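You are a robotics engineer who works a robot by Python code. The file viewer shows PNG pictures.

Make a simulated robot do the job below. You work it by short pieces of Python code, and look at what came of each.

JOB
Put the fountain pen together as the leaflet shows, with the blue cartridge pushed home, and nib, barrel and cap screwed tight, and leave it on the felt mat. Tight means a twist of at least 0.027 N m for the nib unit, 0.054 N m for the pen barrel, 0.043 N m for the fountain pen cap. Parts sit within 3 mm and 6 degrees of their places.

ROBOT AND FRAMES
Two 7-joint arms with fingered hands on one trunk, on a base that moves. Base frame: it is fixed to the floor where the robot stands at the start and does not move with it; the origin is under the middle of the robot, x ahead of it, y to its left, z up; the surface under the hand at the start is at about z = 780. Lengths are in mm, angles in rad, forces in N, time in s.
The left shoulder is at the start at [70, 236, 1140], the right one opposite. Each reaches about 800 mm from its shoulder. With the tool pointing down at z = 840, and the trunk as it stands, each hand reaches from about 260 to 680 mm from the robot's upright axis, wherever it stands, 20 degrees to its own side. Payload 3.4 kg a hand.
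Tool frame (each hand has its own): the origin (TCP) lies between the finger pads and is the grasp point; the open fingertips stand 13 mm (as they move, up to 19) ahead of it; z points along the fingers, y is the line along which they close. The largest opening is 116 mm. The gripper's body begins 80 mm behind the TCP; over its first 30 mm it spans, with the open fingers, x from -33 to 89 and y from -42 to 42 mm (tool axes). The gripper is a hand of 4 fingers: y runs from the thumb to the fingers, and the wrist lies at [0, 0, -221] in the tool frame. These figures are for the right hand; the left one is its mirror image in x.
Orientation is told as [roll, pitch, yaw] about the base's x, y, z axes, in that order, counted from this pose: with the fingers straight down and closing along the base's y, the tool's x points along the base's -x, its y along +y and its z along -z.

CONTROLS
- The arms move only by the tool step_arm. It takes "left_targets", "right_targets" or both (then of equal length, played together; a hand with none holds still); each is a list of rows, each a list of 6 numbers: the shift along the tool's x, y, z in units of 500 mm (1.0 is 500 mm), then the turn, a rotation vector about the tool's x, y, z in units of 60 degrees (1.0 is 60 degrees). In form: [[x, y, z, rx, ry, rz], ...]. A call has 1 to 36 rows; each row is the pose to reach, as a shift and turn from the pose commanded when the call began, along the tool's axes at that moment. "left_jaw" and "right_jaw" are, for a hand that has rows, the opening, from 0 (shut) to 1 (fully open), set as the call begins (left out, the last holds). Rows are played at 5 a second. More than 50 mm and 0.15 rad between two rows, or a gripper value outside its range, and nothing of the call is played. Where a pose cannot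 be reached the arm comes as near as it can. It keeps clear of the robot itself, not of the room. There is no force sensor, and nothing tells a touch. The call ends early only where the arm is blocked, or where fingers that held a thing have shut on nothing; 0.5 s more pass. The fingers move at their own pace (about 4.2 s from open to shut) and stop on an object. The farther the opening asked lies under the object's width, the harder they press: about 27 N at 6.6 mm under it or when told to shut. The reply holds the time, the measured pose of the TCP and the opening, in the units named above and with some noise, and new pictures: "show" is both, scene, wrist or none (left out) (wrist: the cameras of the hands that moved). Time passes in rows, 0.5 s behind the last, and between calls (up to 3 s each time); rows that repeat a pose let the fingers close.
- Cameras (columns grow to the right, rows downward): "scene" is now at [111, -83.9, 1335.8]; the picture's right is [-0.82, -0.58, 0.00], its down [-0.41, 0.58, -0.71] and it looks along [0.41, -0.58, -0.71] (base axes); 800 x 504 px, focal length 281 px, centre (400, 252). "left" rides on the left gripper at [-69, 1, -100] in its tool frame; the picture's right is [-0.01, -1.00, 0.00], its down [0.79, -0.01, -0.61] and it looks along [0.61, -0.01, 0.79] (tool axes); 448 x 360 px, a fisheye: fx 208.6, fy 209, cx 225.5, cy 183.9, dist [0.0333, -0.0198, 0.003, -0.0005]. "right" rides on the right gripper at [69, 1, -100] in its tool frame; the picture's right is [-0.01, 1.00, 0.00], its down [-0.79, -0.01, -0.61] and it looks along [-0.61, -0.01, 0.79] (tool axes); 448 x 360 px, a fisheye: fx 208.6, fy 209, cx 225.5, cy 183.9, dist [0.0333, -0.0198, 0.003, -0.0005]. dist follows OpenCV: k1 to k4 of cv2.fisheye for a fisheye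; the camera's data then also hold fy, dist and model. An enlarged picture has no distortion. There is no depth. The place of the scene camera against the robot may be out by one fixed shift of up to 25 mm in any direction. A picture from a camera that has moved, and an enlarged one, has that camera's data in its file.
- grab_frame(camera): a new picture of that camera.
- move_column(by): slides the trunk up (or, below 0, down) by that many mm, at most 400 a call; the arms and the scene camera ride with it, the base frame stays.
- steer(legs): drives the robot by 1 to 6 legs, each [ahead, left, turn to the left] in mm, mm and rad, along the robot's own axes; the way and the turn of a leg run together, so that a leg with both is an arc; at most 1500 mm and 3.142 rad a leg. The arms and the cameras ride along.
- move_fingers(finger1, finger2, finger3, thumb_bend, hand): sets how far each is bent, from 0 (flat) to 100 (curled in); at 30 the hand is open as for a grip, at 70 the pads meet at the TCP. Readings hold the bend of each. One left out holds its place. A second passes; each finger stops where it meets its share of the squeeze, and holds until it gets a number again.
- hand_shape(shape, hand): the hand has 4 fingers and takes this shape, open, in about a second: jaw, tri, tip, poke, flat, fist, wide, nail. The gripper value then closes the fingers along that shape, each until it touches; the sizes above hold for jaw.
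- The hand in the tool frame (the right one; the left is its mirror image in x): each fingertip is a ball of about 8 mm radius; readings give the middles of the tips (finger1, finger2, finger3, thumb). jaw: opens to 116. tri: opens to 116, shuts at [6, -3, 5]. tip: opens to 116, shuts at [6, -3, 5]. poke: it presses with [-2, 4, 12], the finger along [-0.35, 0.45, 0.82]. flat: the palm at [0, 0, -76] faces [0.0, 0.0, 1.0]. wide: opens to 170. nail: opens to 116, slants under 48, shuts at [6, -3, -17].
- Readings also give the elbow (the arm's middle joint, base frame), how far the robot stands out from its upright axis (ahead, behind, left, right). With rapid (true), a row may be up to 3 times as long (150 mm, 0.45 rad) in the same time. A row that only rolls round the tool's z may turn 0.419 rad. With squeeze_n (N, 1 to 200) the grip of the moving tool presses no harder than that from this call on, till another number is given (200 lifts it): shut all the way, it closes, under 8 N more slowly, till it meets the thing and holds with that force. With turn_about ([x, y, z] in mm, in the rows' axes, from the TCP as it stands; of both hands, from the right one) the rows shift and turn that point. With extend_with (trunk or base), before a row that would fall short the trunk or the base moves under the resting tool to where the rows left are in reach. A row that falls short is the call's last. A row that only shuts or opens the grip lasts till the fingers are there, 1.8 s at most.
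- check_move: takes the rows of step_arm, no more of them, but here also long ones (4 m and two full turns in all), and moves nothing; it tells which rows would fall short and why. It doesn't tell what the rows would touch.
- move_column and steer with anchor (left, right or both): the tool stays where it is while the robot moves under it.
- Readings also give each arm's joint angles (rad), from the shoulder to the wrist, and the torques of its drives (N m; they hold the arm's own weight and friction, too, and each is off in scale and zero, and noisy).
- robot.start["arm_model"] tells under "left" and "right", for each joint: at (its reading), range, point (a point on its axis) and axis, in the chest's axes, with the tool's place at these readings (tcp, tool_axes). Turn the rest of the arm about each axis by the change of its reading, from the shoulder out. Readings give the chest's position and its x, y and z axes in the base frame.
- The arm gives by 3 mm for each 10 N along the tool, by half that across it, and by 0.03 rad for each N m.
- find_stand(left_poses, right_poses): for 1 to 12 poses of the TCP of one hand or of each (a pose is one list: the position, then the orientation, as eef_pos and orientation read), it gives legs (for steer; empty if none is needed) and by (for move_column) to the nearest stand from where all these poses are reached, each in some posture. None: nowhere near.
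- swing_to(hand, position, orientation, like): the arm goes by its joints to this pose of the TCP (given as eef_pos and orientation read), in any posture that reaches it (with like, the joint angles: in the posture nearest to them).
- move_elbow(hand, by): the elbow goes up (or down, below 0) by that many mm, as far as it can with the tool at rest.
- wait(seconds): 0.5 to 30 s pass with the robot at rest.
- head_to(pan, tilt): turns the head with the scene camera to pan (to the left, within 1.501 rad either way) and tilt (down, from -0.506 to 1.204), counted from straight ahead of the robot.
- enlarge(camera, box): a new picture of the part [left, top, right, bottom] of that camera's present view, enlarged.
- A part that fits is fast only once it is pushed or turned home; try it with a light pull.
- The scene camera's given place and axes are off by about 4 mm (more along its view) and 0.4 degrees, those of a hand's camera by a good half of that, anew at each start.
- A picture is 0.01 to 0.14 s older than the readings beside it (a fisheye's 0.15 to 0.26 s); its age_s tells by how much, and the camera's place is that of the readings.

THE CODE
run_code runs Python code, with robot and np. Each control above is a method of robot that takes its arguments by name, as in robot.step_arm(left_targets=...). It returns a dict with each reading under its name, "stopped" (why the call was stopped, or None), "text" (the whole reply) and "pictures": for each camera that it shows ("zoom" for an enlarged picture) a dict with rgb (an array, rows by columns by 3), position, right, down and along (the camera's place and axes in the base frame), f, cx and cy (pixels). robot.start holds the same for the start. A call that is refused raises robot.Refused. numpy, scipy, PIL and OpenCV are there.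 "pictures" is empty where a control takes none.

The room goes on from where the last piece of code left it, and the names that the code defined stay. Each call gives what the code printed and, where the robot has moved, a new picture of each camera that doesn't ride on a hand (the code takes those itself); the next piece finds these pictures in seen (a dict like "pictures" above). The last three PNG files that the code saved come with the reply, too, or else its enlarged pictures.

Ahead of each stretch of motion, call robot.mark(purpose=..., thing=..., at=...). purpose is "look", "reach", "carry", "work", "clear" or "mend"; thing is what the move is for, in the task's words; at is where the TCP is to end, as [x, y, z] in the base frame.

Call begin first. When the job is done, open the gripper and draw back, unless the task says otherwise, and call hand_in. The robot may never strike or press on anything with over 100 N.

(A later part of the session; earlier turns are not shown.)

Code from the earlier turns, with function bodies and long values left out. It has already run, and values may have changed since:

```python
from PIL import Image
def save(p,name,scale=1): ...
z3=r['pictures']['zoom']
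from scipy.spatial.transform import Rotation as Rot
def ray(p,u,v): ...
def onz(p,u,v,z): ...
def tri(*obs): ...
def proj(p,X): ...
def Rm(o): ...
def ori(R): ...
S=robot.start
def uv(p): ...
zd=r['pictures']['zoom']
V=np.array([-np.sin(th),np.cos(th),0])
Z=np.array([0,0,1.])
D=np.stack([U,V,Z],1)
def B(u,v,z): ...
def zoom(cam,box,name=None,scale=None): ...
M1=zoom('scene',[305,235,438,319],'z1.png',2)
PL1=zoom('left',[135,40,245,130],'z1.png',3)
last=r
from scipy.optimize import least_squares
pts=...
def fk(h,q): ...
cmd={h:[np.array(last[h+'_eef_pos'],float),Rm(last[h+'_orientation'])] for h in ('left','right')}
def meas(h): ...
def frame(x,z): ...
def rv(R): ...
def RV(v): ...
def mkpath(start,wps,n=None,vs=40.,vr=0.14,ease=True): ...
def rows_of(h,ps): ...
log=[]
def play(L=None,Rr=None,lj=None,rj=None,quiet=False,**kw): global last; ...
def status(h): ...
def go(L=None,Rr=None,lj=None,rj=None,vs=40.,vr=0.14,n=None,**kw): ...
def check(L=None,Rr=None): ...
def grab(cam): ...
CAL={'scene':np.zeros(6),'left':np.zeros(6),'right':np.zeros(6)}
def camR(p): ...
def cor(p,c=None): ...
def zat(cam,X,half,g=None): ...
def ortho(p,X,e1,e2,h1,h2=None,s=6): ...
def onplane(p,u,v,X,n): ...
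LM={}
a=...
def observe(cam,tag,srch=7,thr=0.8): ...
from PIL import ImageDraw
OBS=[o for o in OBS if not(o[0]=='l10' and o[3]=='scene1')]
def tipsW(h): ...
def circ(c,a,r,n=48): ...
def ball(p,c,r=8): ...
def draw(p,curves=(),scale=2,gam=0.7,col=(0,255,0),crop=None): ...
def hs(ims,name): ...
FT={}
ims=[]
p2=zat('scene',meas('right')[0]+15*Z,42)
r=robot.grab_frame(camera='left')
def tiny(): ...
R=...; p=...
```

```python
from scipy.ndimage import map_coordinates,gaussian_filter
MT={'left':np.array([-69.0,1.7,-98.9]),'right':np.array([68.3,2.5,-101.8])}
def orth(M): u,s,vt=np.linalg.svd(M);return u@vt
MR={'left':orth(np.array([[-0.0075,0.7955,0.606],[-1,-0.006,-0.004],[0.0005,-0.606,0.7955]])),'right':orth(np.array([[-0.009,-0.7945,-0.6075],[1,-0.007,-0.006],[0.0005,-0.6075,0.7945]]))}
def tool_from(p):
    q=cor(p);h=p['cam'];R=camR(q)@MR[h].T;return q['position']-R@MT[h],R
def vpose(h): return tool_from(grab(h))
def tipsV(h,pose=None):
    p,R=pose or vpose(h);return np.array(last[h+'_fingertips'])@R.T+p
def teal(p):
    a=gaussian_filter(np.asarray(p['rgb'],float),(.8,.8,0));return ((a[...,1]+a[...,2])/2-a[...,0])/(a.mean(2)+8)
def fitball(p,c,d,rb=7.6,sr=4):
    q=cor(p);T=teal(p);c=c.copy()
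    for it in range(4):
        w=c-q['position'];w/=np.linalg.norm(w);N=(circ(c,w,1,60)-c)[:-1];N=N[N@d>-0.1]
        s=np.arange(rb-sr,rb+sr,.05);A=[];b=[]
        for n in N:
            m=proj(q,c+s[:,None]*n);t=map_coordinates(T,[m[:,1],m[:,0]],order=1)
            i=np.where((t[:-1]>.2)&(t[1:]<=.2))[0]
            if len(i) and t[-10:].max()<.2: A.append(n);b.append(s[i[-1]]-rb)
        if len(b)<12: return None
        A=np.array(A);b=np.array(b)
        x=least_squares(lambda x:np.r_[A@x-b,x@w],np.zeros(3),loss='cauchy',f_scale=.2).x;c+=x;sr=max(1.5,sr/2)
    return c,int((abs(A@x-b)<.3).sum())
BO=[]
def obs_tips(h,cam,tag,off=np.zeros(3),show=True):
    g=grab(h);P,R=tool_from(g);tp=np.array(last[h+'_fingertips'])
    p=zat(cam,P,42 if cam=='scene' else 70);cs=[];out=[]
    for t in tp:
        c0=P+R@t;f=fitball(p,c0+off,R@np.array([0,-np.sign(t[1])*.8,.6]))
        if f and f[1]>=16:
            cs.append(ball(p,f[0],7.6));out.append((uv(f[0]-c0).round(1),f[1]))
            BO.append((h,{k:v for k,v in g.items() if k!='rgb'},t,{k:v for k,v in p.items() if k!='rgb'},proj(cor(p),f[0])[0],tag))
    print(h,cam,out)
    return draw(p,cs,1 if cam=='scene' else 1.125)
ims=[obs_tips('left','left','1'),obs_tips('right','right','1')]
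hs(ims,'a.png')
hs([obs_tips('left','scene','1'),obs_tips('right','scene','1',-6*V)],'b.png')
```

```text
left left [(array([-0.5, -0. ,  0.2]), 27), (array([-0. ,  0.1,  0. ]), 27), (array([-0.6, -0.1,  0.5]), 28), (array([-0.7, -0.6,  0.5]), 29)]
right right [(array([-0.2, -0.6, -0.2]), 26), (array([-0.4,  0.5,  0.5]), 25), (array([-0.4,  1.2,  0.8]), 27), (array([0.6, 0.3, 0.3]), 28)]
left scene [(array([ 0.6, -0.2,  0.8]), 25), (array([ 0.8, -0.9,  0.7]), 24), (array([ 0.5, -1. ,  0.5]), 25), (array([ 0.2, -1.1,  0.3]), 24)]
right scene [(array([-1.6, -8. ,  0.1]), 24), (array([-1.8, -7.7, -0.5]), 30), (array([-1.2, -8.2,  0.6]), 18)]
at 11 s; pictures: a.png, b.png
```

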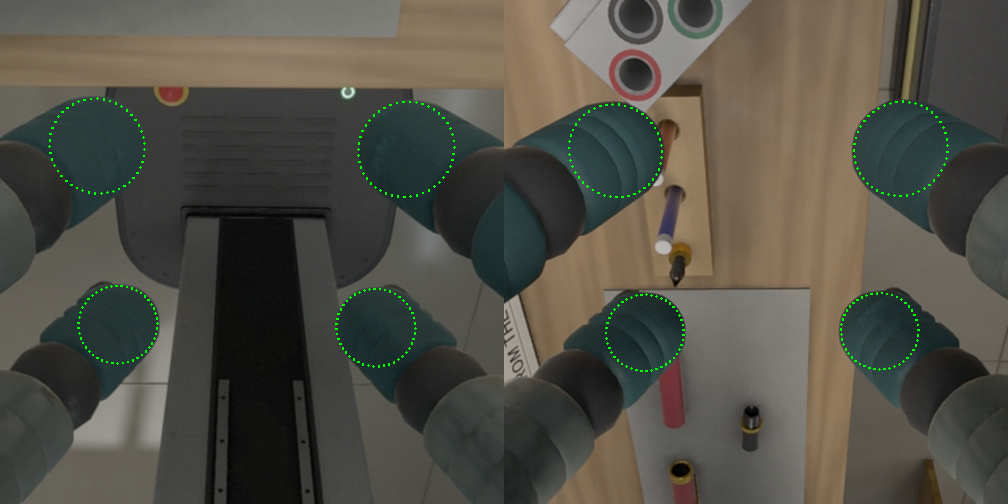

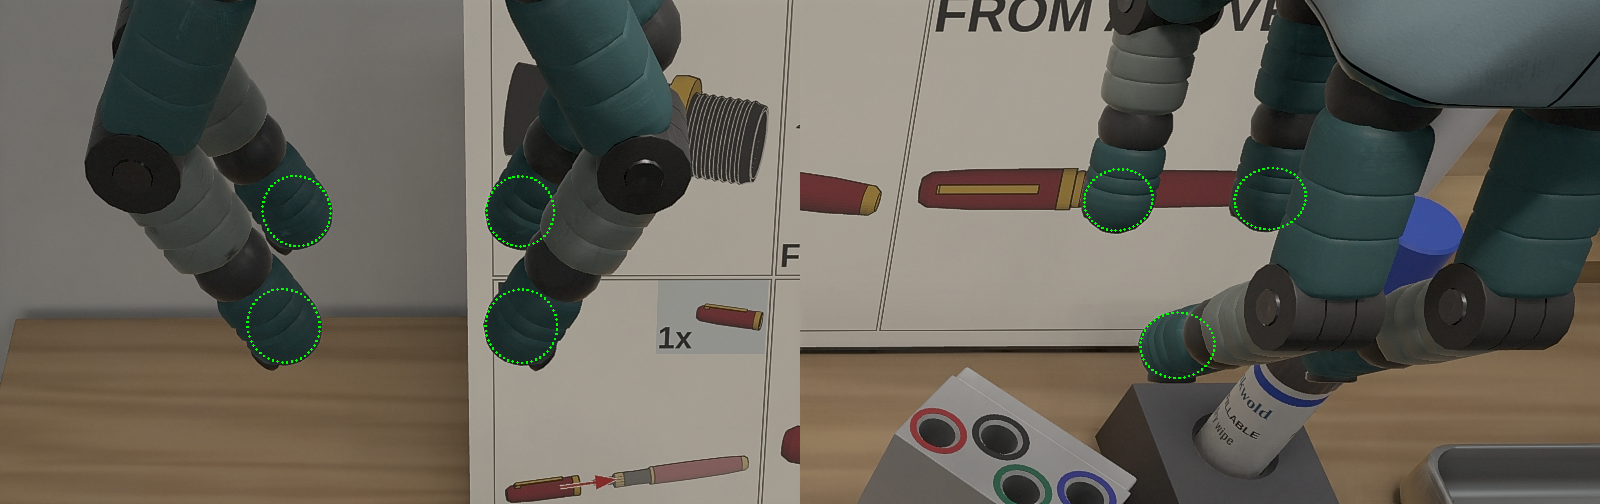

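```python
nz=lambda p:{k:v for k,v in p.items() if k!='rgb'}
for n in ('c1','c2','c3','c4','blue','red'):
    p,u,v=pts[n][0];OBS.append((n,nz(p),np.array([u-.33,v-.33]),'left0'))
NOM={'left':np.array([-69,1,-100.]),'right':np.array([69,1,-100.])}
key=lambda p:(p['cam'],)+tuple(np.round(p['position'],1))
VD={}
def cor(p,c=None):
    if p.get('corr'): return p
    if c is None: c=CAL[p['cam']]+VD.get(key(p),0)
    R=camR(p);q=dict(p);q['position']=p['position']+R@c[:3];R=R@RV(c[3:])
    q['right'],q['down'],q['along']=R.T;q['corr']=True;return q
def BA(verbose=True):
    ks=sorted({key(o[1]) for o in OBS}|{key(o[1]) for o in BO}|{key(o[3]) for o in BO});ln=list(LM)
    cams=['scene','left','right']
    base={}
    for p in [o[1] for o in OBS]+[o[1] for o in BO]+[o[3] for o in BO]: base[key(p)]=(p['position'],camR(p))
    P0=np.array([base[k][0] for k in ks]);RR=np.array([base[k][1] for k in ks]);ci=np.array([cams.index(k[0]) for k in ks])
    def dirs(p,u): d=np.array([(u[0]-p['cx'])/p['f'],(u[1]-p['cy'])/p['f'],1]);return d/np.linalg.norm(d)
    ok=np.array([ks.index(key(o[1])) for o in OBS]);ol=np.array([ln.index(o[0]) for o in OBS]);od=np.array([dirs(o[1],o[2]) for o in OBS])
    bh=np.array([ks.index(key(o[1])) for o in BO]);bk=np.array([ks.index(key(o[3])) for o in BO]);bt=np.array([o[2] for o in BO]);bd=np.array([dirs(o[3],o[4]) for o in BO]);bi=np.array([cams.index(o[0])-1 for o in BO])
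    MRs=np.array([MR['left'],MR['right']]);X0=np.array([LM[n]['X'] for n in ln])
    sv=np.array([[.4]*3+[.0007]*3 if k[0]=='scene' else [1.2]*3+[.002]*3 for k in ks])
    sc=np.array([[15]*3+[.006]*3,[2]*3+[.004]*3,[2]*3+[.004]*3])
    def un(x): return x[:18].reshape(3,6)*sc,x[18:24].reshape(2,3),x[24:24+6*len(ks)].reshape(-1,6)*sv,X0+x[24+6*len(ks):].reshape(-1,3)
    def mts(c,m): return np.array([NOM[h]+MR[h]@c[i+1,:3] for i,h in enumerate(cams[1:])])+m
    def f(x,parts=False):
        c,m,v,X=un(x);d=c[ci]+v;P=P0+np.einsum('nij,nj->ni',RR,d[:,:3]);R=RR@Rot.from_rotvec(d[:,3:]).as_matrix()
        e=np.einsum('nji,nj->ni',R[ok],X[ol]-P[ok]);e1=e-od*np.sum(e*od,1)[:,None]
        tc=np.einsum('nji,nj->ni',MRs[bi],bt-mts(c,m)[bi]);W=P[bh]+np.einsum('nij,nj->ni',R[bh],tc)
        e=np.einsum('nji,nj->ni',R[bk],W-P[bk]);e2=e-bd*np.sum(e*bd,1)[:,None]
        if parts: return e1,e2
        rb=lambda e,s:(e/s/(1+np.sum(e*e,1)[:,None]/(2.5*s)**2)**.35).ravel()
        return np.r_[rb(e1,.3),rb(e2,.4),x[:18],x[18:24]/.6,x[24:24+6*len(ks)],x[24+6*len(ks):]/30,(X[:4,2]-X[:4,2].mean())/.3]
    s=least_squares(f,np.zeros(24+6*len(ks)+3*len(ln)));c,m,v,X=un(s.x)
    for i,h in enumerate(cams): CAL[h]=c[i]
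    MT['left'],MT['right']=mts(c,m)
    for k,a in zip(ks,v): VD[k]=a
    for n,a in zip(ln,X): LM[n]['X']=a
    for n,l in LM.items():
        if 'uv' not in l: l['uv']=[o[2] for o in OBS if o[0]==n and o[3]=='ref'][0]
        l['T']=ortho(l['ref'],onplane(l['ref'],*l['uv'],l['X'],np.cross(l['e1'],l['e2'])),l['e1'],l['e2'],l['h'])
    e1,e2=f(s.x,True)
    print('rms',np.sqrt((e1**2).sum(1).mean()),np.sqrt((e2**2).sum(1).mean()),'bad',[(o[0],o[3],round(float(np.linalg.norm(e)),1)) for o,e in zip(OBS,e1) if np.linalg.norm(e)>1],'matz',X[:4,2])
    if verbose:
        print(c,MT)
        for k,a in zip(ks,v): print(k[0],uv(np.array(k[1:])).round(),uv(base[k][1]@a[:3]).round(1),a[3:])
        print({n:uv(LM[n]['X']).round(1) for n in ('c1','c2','c3','c4','blue','red')})
BA()
for n,a in dict(secf=(722,655),ring=(860,658),secb=(927,658),baro=(887,408),bare=(1330,413),capo=(614,406),cape=(268,410)).items(): print(n,uv(onz(cor(M1),a[0]/2,a[1]/2,LM['c1']['X'][2]+8)))
check([(B(565,-355,850),frame(V,-Z))]);tiny()
```

```text
rms 0.1299018027796994 0.5267802813319371 bad [] matz [781.125 781.139 781.175 781.154]
[[-2.149  6.94  12.501  0.002  0.006  0.001]
 [-1.08  -1.38   1.285 -0.001  0.002 -0.004]
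 [ 1.507  0.637  1.217 -0.001 -0.     0.   ]] {'left': array([-69.102,   1.816, -97.987]), 'right': array([ 67.245,   2.376, -99.325])}
left [ 652. -366. 1169.] [1.  1.5 0.5] [-0.    -0.    -0.001]
left [ 695. -429. 1291.] [-0.1 -0.1 -0.5] [ 0.     0.001 -0.   ]
right [ 554. -686. 1106.] [-1.  -1.5  0.2] [-0. -0.  0.]
scene [ 292. -391. 1320.] [-0. -0.  0.] [-0.  0.  0.]
scene [ 292. -389. 1320.] [ 0.  0. -0.] [ 0. -0. -0.]
{'c1': array([ 652.6, -447.5,  781.1]), 'c2': array([ 532.3, -447.9,  781.1]), 'c3': array([ 651.8, -216.8,  781.2]), 'c4': array([ 531.5, -217.5,  781.2]), 'blue': array([ 603. , -518.4,  843.4]), 'red': array([ 603.2, -552.6,  843.4])}
secf [ 569.212 -319.743  789.125]
ring [ 568.455 -343.522  789.125]
secb [ 568.37  -355.051  789.125]
baro [ 619.169 -346.368  789.125]
bare [ 617.525 -426.459  789.125]
capo [ 619.952 -296.977  789.125]
cape [ 619.55  -234.548  789.125]
every row is in reach
left fingertips at the last pose, as now bent (base frame): [[397.0, -573.0, 844.0], [412.0, -538.0, 844.0], [366.0, -518.0, 844.0], [351.0, -553.0, 844.0]]
at 11 s; pictures: scene, t.png
```

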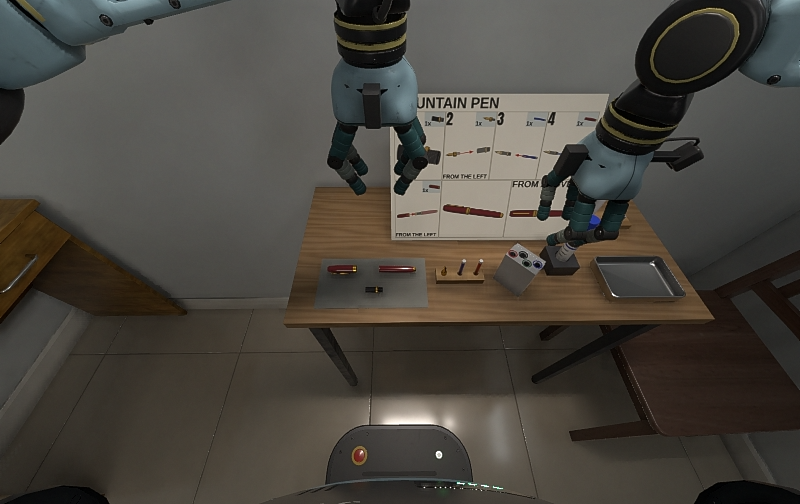

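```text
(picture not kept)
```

```python
tl=np.radians(4)
RLp=frame(V*np.cos(tl)-Z*np.sin(tl),-Z*np.cos(tl)-V*np.sin(tl))
PB=np.array([19.2,0,4.7])
secP=B(568.7,-334.3,789.8)
tgt=secP+28*Z-RLp@PB
robot.mark(purpose='reach',thing='grip section',at=(secP-RLp@PB).tolist())
go([(tgt,RLp)],lj=26)
print('vpose',uv(vpose('left')[0]),uv(cmd['left'][0]))
observe('left','left2');observe('scene','scene2');observe('right','right2')
i1=obs_tips('left','left','2');i2=obs_tips('left','scene','2')
BA()
A1=zat('left',secP,37);A2=zat('scene',secP,42)
hs([draw(A1),draw(A2,crop=(400,100,1200,996))],'a.png');hs([i1,i2],'b.png')
```

```text
left t 13.7 pos [ 567.281 -350.781  822.8  ] err [-1.419  2.345 -1.028] [0.002 0.004 0.   ] gap 25.4 bend [61.0, 61.0, 61.0, 62.0] 
  tips [[-19.1, 20.4, 3.7], [18.7, 20.9, 3.8], [18.7, -20.5, 3.8], [-18.8, -21.7, 4.0]] 
  q [1.515, 0.469, -1.805, 1.813, -1.67, 1.267, -1.778] tau [12.81, 0.19, 6.77, -1.17, 0.43, -0.01, 0.05]
vpose [ 566.547 -352.727  822.26 ] [ 568.7   -353.125  823.828]
left [('c1', 0.98, 1.9, 1.2), ('c2', 0.84, 1.3, 2.1), ('l6', 0.96, 1.9, 0.3)]
scene [('c1', 0.98, -0.2, -0.1), ('c2', 0.99, -0.1, -0.0), ('c3', 0.99, -0.1, -0.0), ('l1', 1.0, -0.1, -0.0), ('l2', 0.99, -0.1, -0.0), ('l3', 1.0, -0.0, -0.0), ('l7', 0.96, -0.1, 0.1), ('l8', 0.99, -0.0, 0.0), ('l9', 1.0, -0.0, 0.1), ('l10', 0.83, -6.4, -0.2), ('l11', 0.99, -0.1, 0.2)]
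right [('l8', 0.95, -5.6, -1.7), ('l9', 0.97, -0.5, -1.4), ('l10', 0.99, -1.1, -1.1)]
left left [(array([ 0.3, -0.1, -0. ]), 29), (array([ 0.1, -0.1, -0.1]), 28), (array([-0.2,  0.1,  0.1]), 29), (array([ 1. , -0.2, -0.3]), 29)]
left scene []
rms 0.7448063548981064 0.5477671671829273 bad [('l10', 'scene2', 5.5)] matz [782.382 782.408 782.436 782.423]
[[-2.955  6.848 12.305  0.002  0.008  0.001]
 [-1.187 -1.123  1.5   -0.002  0.004 -0.004]
 [ 1.616  0.451  1.692 -0.002  0.001  0.001]] {'left': array([-68.954,   1.698, -97.904]), 'right': array([ 66.941,   2.373, -98.865])}
left [ 568. -415.  926.] [0.9 0.6 0.1] [-0.     0.001 -0.001]
left [ 652. -366. 1169.] [0.8 1.5 0.7] [-0. -0.  0.]
left [ 695. -429. 1291.] [-0.2  0.  -0.5] [-0.  0.  0.]
right [ 554. -686. 1106.] [-0.9 -1.6  0.4] [-0.001 -0.    -0.   ]
right [ 554. -686. 1107.] [-0.6 -0.6 -0.5] [0. 0. 0.]
scene [ 292. -391. 1320.] [ 0. -0. -0.] [-0.  0.  0.]
scene [ 292. -389. 1320.] [ 0.  0. -0.] [ 0. -0. -0.]
scene [ 292. -389. 1320.] [-0. -0.  0.] [-0.  0. -0.]
{'c1': array([ 651.6, -447.7,  782.4]), 'c2': array([ 531.5, -448.2,  782.4]), 'c3': array([ 650.7, -217.7,  782.4]), 'c4': array([ 530.7, -218.3,  782.4]), 'blue': array([ 602.2, -518.5,  844.4]), 'red': array([ 602.3, -552.6,  844.4])}
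at 14 s; pictures: scene, a.png, b.png
```

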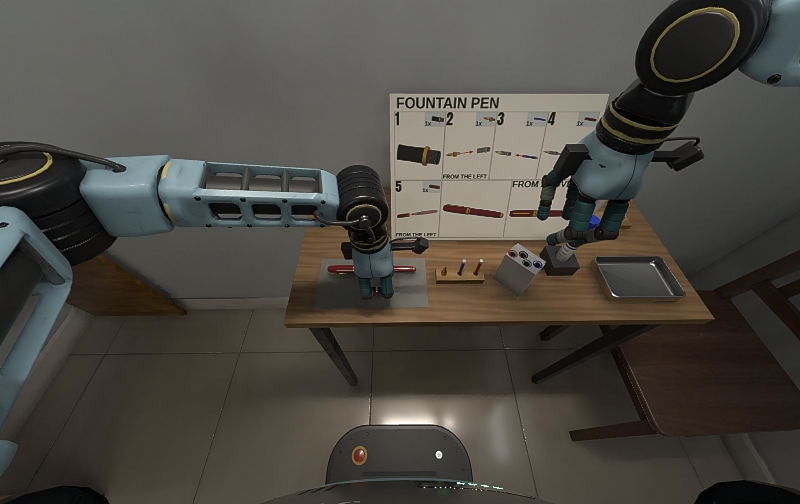

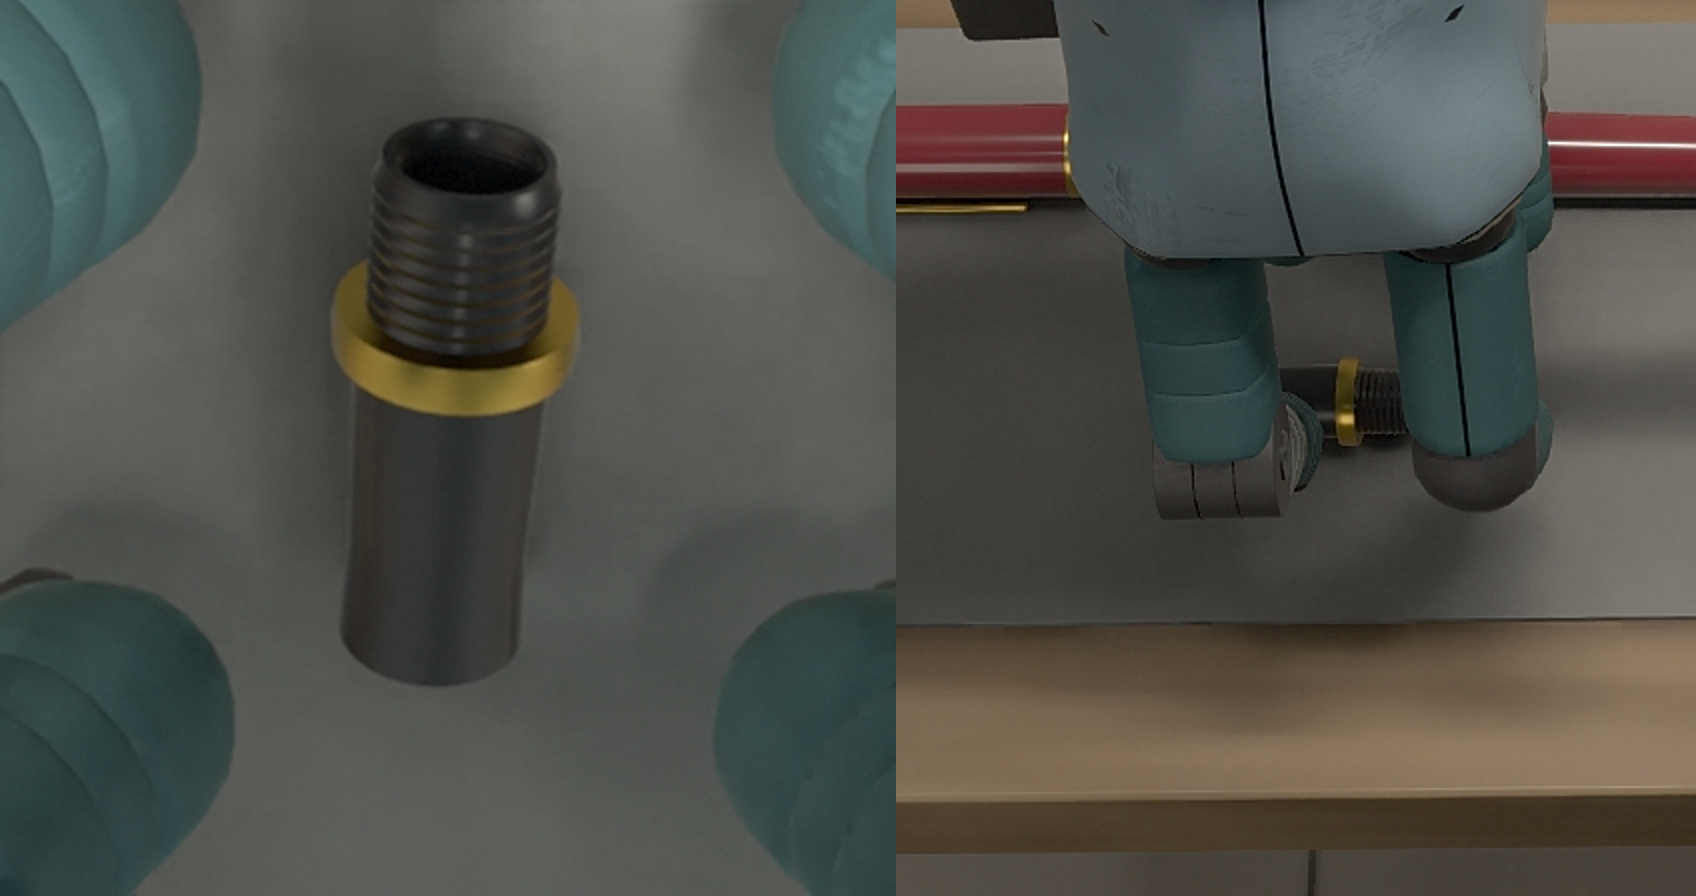

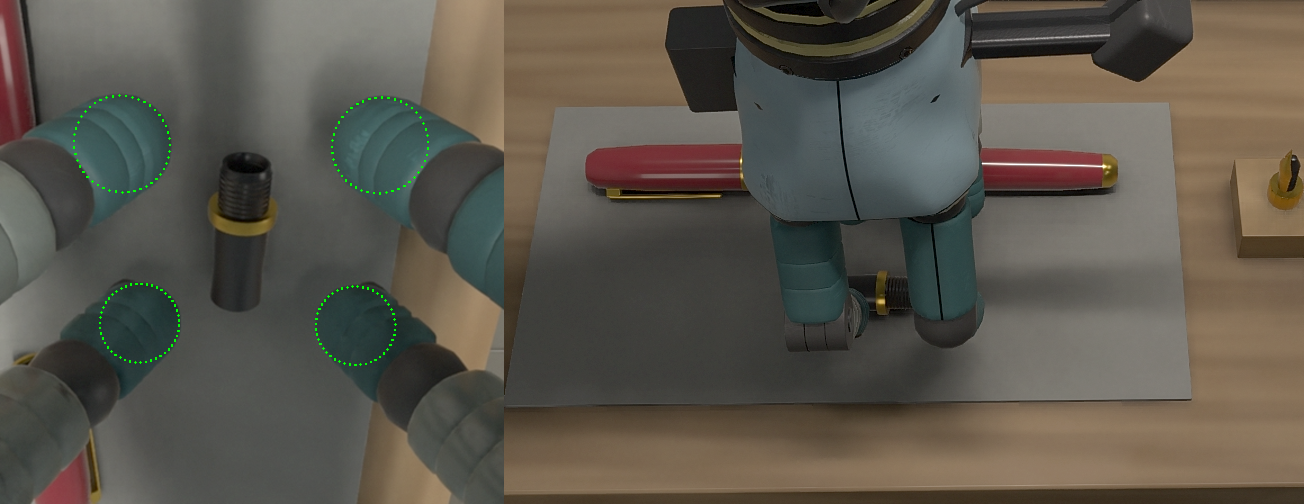

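```python
OBS=[o for o in OBS if not(o[0]=='l10' and o[3]=='scene2')];BA(False)
def cdist(p,u,v,c,a,r):
    o,d=ray(cor(p),u,v);C=circ(c,a,r,361)-o;e1=np.cross(d,a);e1/=np.linalg.norm(e1);e2=np.cross(d,e1)
    Q=np.stack([C@e1,C@e2],1);A_=Q[:-1];Dd=Q[1:]-A_;t=np.clip(-(A_*Dd).sum(1)/((Dd*Dd).sum(1)+1e-12),0,1);W=A_+t[:,None]*Dd
    i=np.argmin((W*W).sum(1));return np.linalg.norm(W[i])*np.sign(-W[i]@(W[i]-Q[:-1].mean(0)))
def un2(a,s=2,off=(0,0)): return ((a[0]-off[0]+.5)/s-.5,(a[1]-off[1]+.5)/s-.5)
ob=[(A1,3,[(381,158),(556,167),(470,118)]),(A1,2,[(332,305),(580,315),(457,368)]),(A1,1,[(455,415)]),(A1,0,[(341,630),(520,635),(432,685)]),
(M1,0,[(725,621),(722,689),(718,657)]),(M1,1,[(846,658),(854,615),(851,701)]),(M1,2,[(864,658)]),(M1,3,[(927,629),(925,686),(932,657)])]
def f(x):
    o=B(*x[:3]);a=B(x[3],-1,x[4]);a/=np.linalg.norm(a);s=[0,*x[5:8]];r=[x[8],x[9],x[9],x[10]]
    return [cdist(p,*un2(q),o+a*s[k],a,r[k]) for p,k,qs in ob for q in qs]
s=least_squares(f,[568,-320,789,0,0.05,21.5,24.7,35.5,6.5,8,5.3]);print(s.x,s.fun)
P,R=vpose('left');print(uv(P),D.T@R);print(np.array([uv(t) for t in tipsV('left')]));tiny()
```

```text
rms 0.1239958018208711 0.5471367413317021 bad [] matz [782.421 782.445 782.473 782.462]
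[ 569.54  -320.18   788.61    -0.049    0.062   22.259   25.521   35.18     5.97     7.682    5.147] [-0.022  0.069 -0.106  0.018 -0.123  0.101  0.115  0.179 -0.061  0.066 -0.18  -0.007 -0.222 -0.263 -0.21   0.118 -0.082 -0.227  0.03   0.337]
[ 567.379 -351.838  822.469] [[-0.008  1.    -0.001]
 [ 0.998  0.008 -0.063]
 [-0.063 -0.002 -0.998]]
[[ 587.924 -370.973  819.937]
 [ 588.126 -333.251  817.464]
 [ 546.727 -333.573  817.54 ]
 [ 545.823 -371.02   819.696]]
at 14 s; pictures: t.png
```

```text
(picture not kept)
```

```python
def unit(v): v=np.array(v,float);return v/np.linalg.norm(v)
def aim(h,Pt,Rt,vp=None):
    Pv,Rv=vp or vpose(h);return (cmd[h][0]+Pt-Pv,orth(Rt@Rv.T@cmd[h][1]))
ax=unit(B(0.045,1,-0.062));RLp=frame(ax,-Z+ax*(ax@Z))
PB=np.array([18.7,0.2,3.8])
secP=B(568.85,-334.7,790.6)
go([aim('left',secP-RLp@PB,RLp)],vs=8)
observe('left','left3');BA(False)
print(np.array([uv(t) for t in tipsV('left')]))
A1=zat('left',secP-5*V,45);A2=zat('scene',secP,42)
hs([draw(A1,scale=1.6),draw(A2,crop=(500,200,1100,800))],'a.png')
```

```text
left t 15.0 pos [ 568.003 -353.515  797.   ] err [-1.14   0.874  0.092] [ 0.001 -0.002 -0.001] gap 25.4 bend [61.0, 61.0, 61.0, 62.0] 
  tips [[-19.1, 20.4, 3.7], [18.7, 20.9, 3.8], [18.7, -20.5, 3.8], [-18.8, -21.7, 4.0]] 
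  q [1.471, 0.452, -1.834, 1.775, -1.71, 1.222, -1.838] tau [11.7, -0.55, 5.37, -0.92, 0.27, -0.36, 0.03]
left [('c1', 0.98, 0.7, 0.9), ('c2', 0.84, -0.5, 0.5), ('l6', 0.96, 1.1, 0.6)]
rms 0.14157949131929926 0.5495759857080316 bad [] matz [782.21  782.216 782.275 782.262]
[[ 587.6   -372.598  794.742]
 [ 589.726 -334.95   792.049]
 [ 548.364 -333.164  792.064]
 [ 545.551 -370.503  794.437]]
at 15 s; pictures: scene, a.png
```

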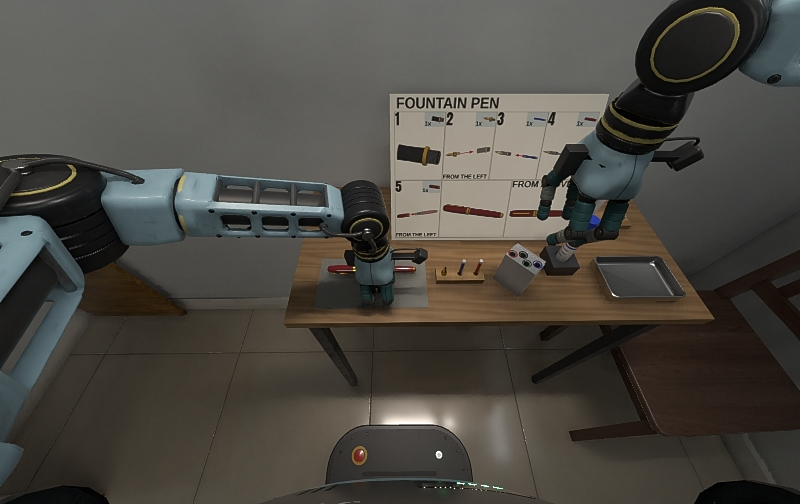

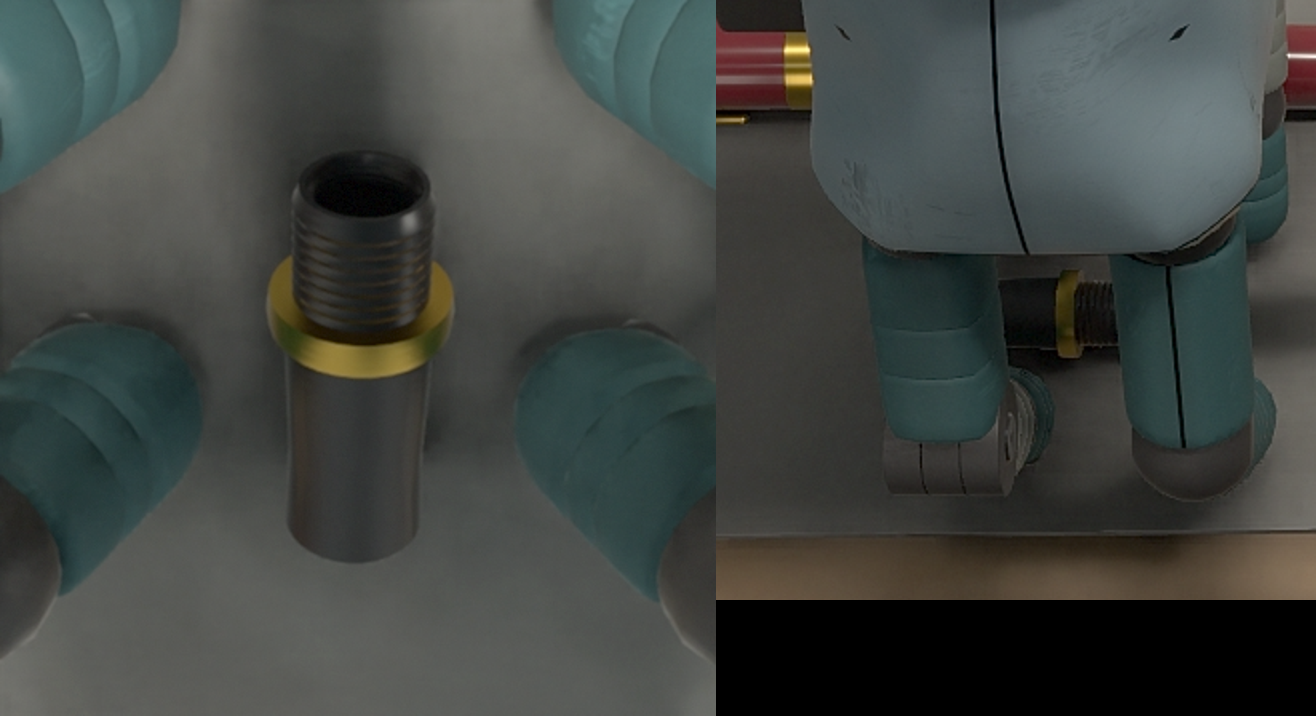

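```python
def fing(h,**k):
    global last
    last=robot.move_fingers(hand=h,**k);log.append(last)
    first=last['text'].split('clock')[0].strip()
    if first or last['stopped']: print('!!',first,last['stopped'])
    status(h)
fing('left',finger2=70,finger3=70)
A0=zat('left',secP-5*V,45)
robot.mark(purpose='carry',thing='grip section',at=(cmd['left'][0]+40*Z).tolist())
go([(cmd['left'][0]+40*Z,cmd['left'][1])],vs=9)
A1=zat('left',secP-5*V+40*Z,45);A2=zat('scene',secP+40*Z,42)
hs([draw(A0,scale=1.4),draw(A1,scale=1.4),draw(A2,crop=(500,200,1100,800))],'a.png')
```

```text
left t 15.9 pos [ 568.662 -353.02   798.6  ] err [-0.481  1.37   1.692] [ 0.003  0.006 -0.003] gap 26.3 bend [61.0, 63.0, 63.0, 62.0] 
  tips [[-19.1, 20.4, 3.7], [18.8, 17.0, 7.7], [19.4, -18.6, 7.3], [-18.8, -21.7, 4.0]] 
  q [1.475, 0.447, -1.831, 1.772, -1.703, 1.232, -1.838] tau [10.65, 0.49, 3.53, -1.86, -0.15, -0.11, 0.04]
left t 17.5 pos [ 568.506 -352.651  835.9  ] err [-0.636  1.738 -1.008] [-0.    -0.    -0.001] gap 26.3 bend [61.0, 63.0, 63.0, 62.0] 
  tips [[-19.1, 20.4, 3.7], [19.5, 17.9, 7.0], [19.4, -18.6, 7.3], [-18.8, -21.7, 4.0]] 
  q [1.552, 0.469, -1.803, 1.822, -1.635, 1.274, -1.829] tau [13.84, -0.07, 6.84, -0.82, 0.43, 0.03, 0.08]
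at 18 s; pictures: scene, a.png
```

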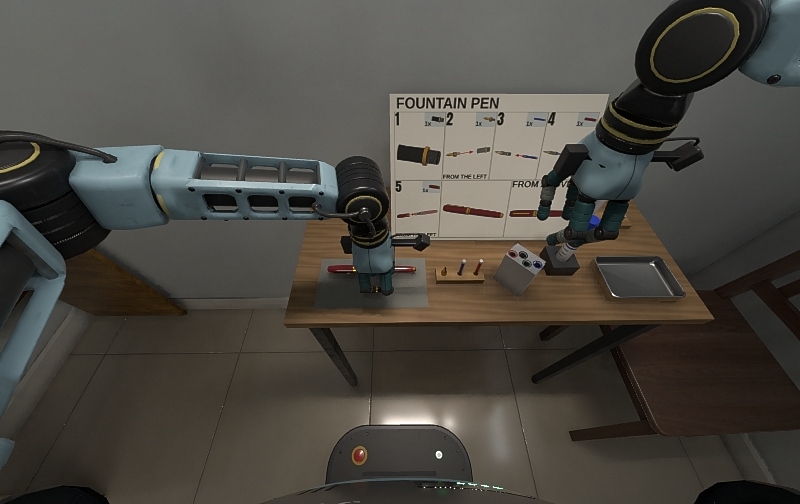

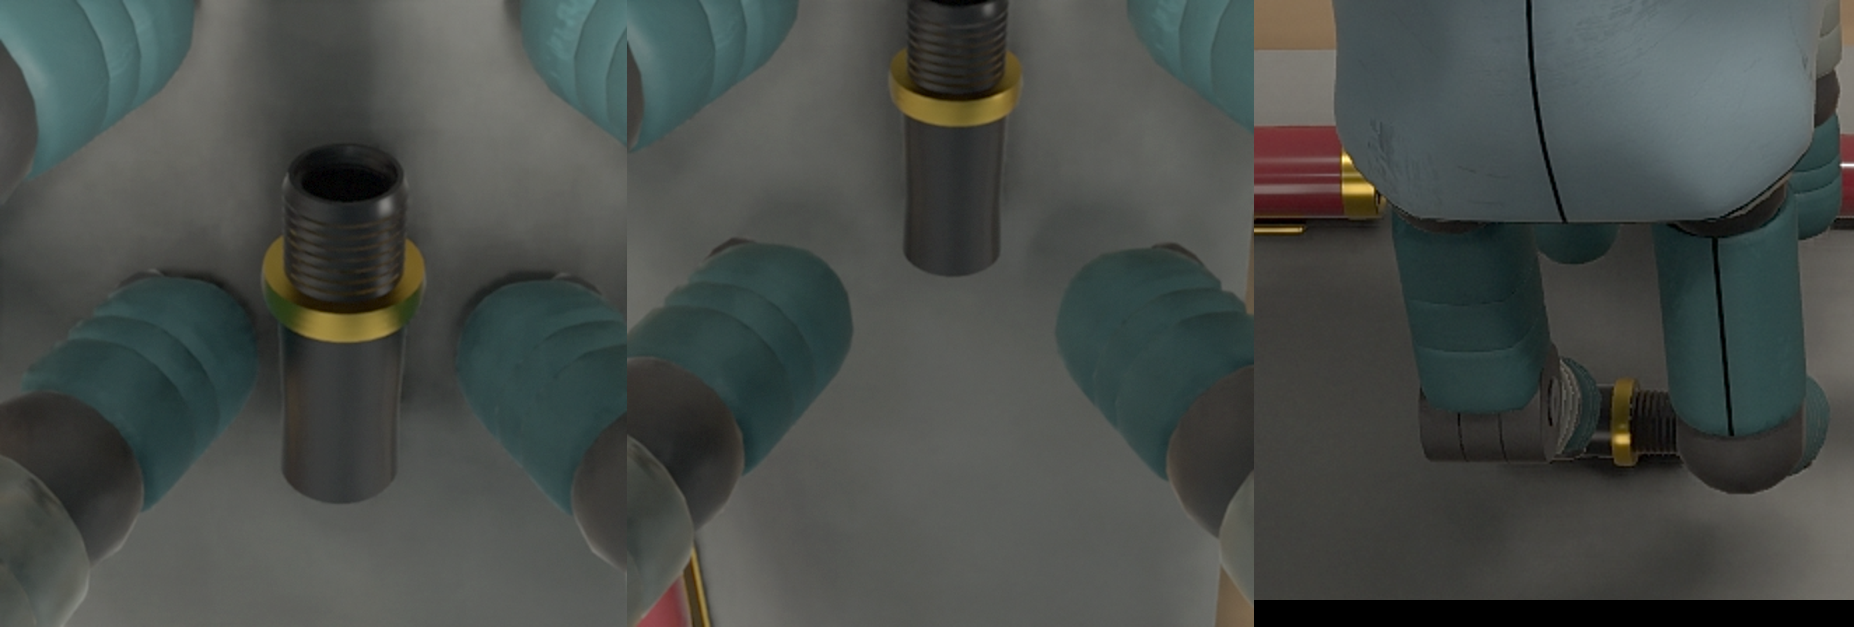

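```python
tg=(cmd['left'][0]-39.3*Z,cmd['left'][1])
robot.mark(purpose='mend',thing='grip section',at=tg[0].tolist())
go([tg],lj=22,vs=9)
def hold(h,j,n=1,**k):
    ps=[tuple(cmd[h])]*n
    return play(ps,None,lj=j,**k) if h=='left' else play(None,ps,rj=j,**k)
hold('left',4,2)
print(np.array([uv(t) for t in tipsV('left')]))
A1=zat('left',secP-5*V,45);A2=zat('scene',secP,42)
hs([draw(A1,scale=1.6),draw(A2,crop=(500,200,1100,800))],'a.png')
```

```text
left t 19.1 pos [ 568.095 -353.476  798.3  ] err [-1.048  0.913  0.692] [ 0.002 -0.    -0.001] gap 22.0 bend [63.0, 63.0, 62.0, 63.0] 
  tips [[-18.8, 19.4, 3.6], [19.3, 19.1, 3.8], [19.8, -19.6, 4.1], [-19.3, -20.0, 4.9]] 
  q [1.484, 0.445, -1.848, 1.773, -1.7, 1.213, -1.834] tau [12.62, 0.22, 5.99, -0.49, 0.32, -0.11, 0.1]
left t 20.7 pos [ 567.872 -353.462  798.3  ] err [-1.271  0.927  0.692] [-0.    -0.    -0.001] gap 9.5 bend [70.0, 68.0, 67.0, 67.0] 
  tips [[-18.9, 10.1, 2.6], [18.7, 11.0, 3.8], [19.0, -12.6, 4.1], [-18.5, -9.8, 3.9]] 
  q [1.484, 0.445, -1.848, 1.775, -1.702, 1.213, -1.833] tau [12.82, 0.12, 6.16, -0.72, 0.35, -0.06, 0.06]
[[ 575.743 -372.197  795.613]
 [ 578.22  -334.822  792.004]
 [ 554.652 -333.541  791.759]
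 [ 555.871 -371.037  794.352]]
at 21 s; pictures: scene, a.png
```

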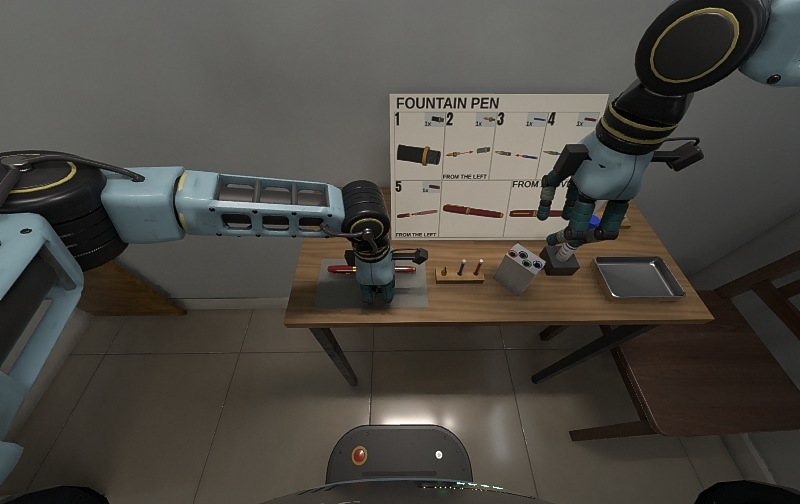

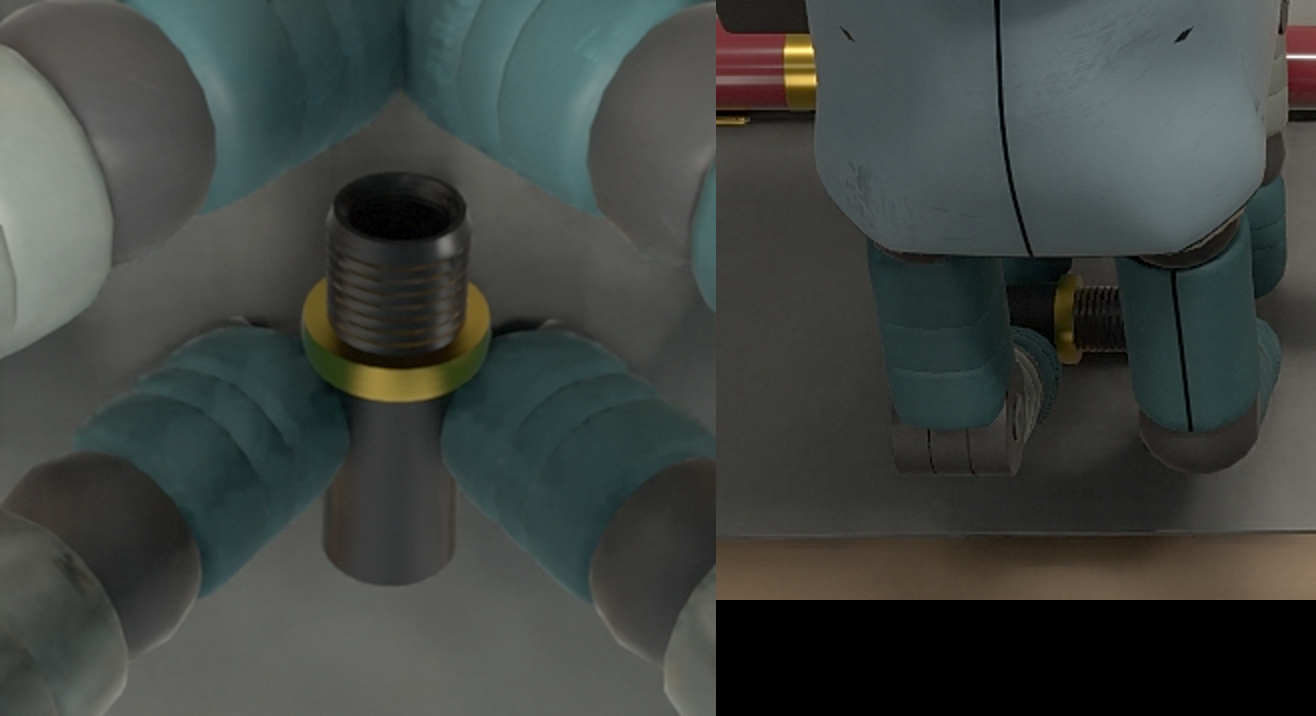

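```python
robot.mark(purpose='carry',thing='grip section',at=(cmd['left'][0]+25*Z).tolist())
go([(cmd['left'][0]+25*Z,cmd['left'][1])],vs=8)
def T2W(h,x,pose=None):
    P,R=pose or vpose(h);return P+R@np.array(x,float)
A1=zat('left',T2W('left',[14,0,5]),45);A2=zat('scene',T2W('left',[14,0,5]),42)
hs([draw(A1,scale=2),draw(A2,crop=(500,200,1100,800))],'a.png')
```

```text
left t 22.4 pos [ 568.935 -353.664  819.8  ] err [-0.208  0.725 -2.808] [-0.    -0.    -0.001] gap 10.9 bend [71.0, 71.0, 70.0, 67.0] 
  tips [[-18.4, 8.0, 2.4], [19.3, 7.0, 2.8], [19.7, -7.7, 2.4], [-19.1, -9.9, 2.4]] 
  q [1.524, 0.463, -1.817, 1.805, -1.663, 1.253, -1.833] tau [13.71, -0.05, 6.77, -1.25, 0.39, 0.02, 0.1]
at 23 s; pictures: scene, a.png
```

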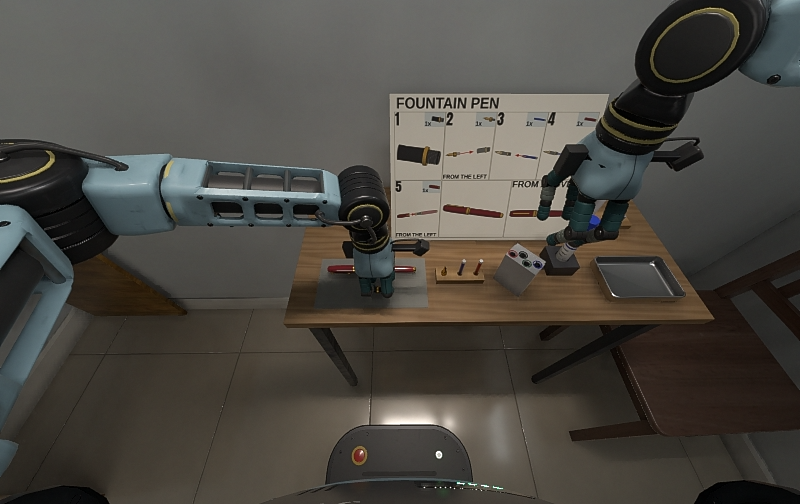

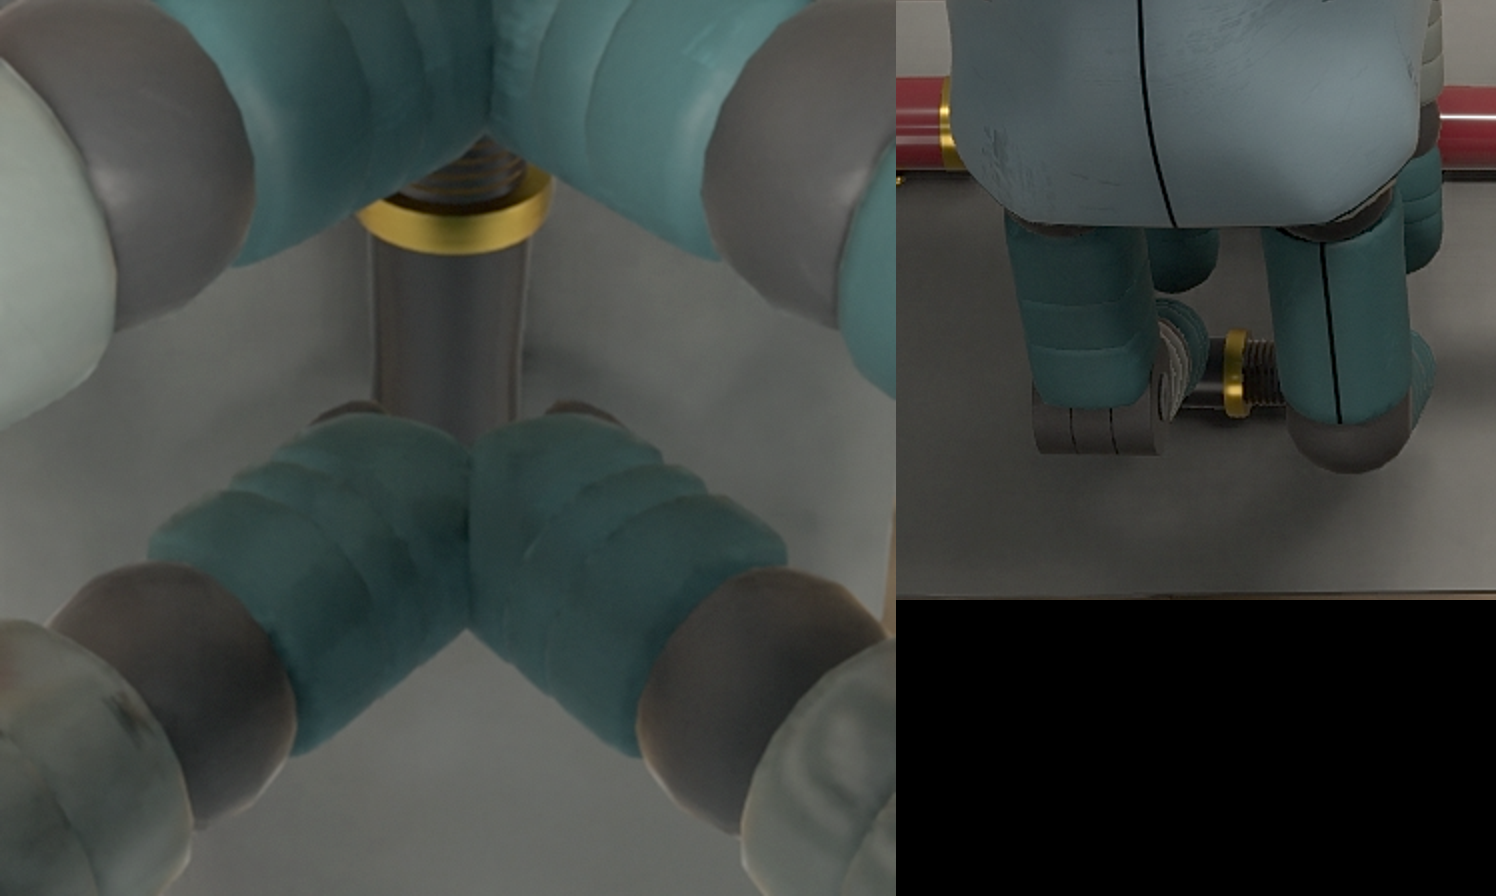

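```python
robot.mark(purpose='reach',thing='nib unit',at=cmd['right'][0].tolist())
last=robot.hand_shape(shape='nail',hand='right');status('right')
hold('right',24)
A1=zat('right',T2W('right',[0,0,-17]),80);A2=zat('scene',T2W('right',[0,0,-17]),42)
hs([draw(A1,[ball(A1,t,7.6) for t in tipsV('right')],scale=2),draw(A2,[ball(A2,t,7.6) for t in tipsV('right')],crop=(300,50,1300,950))],'a.png')
```

```text
right t 23.5 pos [ 554.554 -617.274 1006.6  ] err [-0.446  2.726  1.6  ] [ 0.001  0.002 -0.   ] gap 114.7 bend [31.0, 31.0, 31.0, 31.0] 
  tips [[19.8, 65.1, 5.4], [-18.4, 65.6, 5.0], [-19.1, -64.9, 5.0], [19.0, -64.6, 5.0]] 
  q [-0.552, 2.258, 0.7, 2.079, 2.087, -1.325, -2.286] tau [12.03, 2.94, 7.17, -2.23, -0.12, -0.12, 0.05]
right t 25.6 pos [ 554.554 -617.274 1006.6  ] err [-0.446  2.726  1.6  ] [ 0.001  0.002 -0.   ] gap 23.7 bend [67.0, 67.0, 68.0, 48.0] 
  tips [[19.2, 19.0, -18.2], [-19.0, 19.2, -18.2], [-19.3, -19.5, -18.4], [18.8, -18.6, -17.9]] 
  q [-0.552, 2.258, 0.7, 2.079, 2.087, -1.325, -2.286] tau [11.99, 3.11, 7.2, -2.3, -0.12, -0.08, 0.03]
at 26 s; pictures: scene, a.png
```

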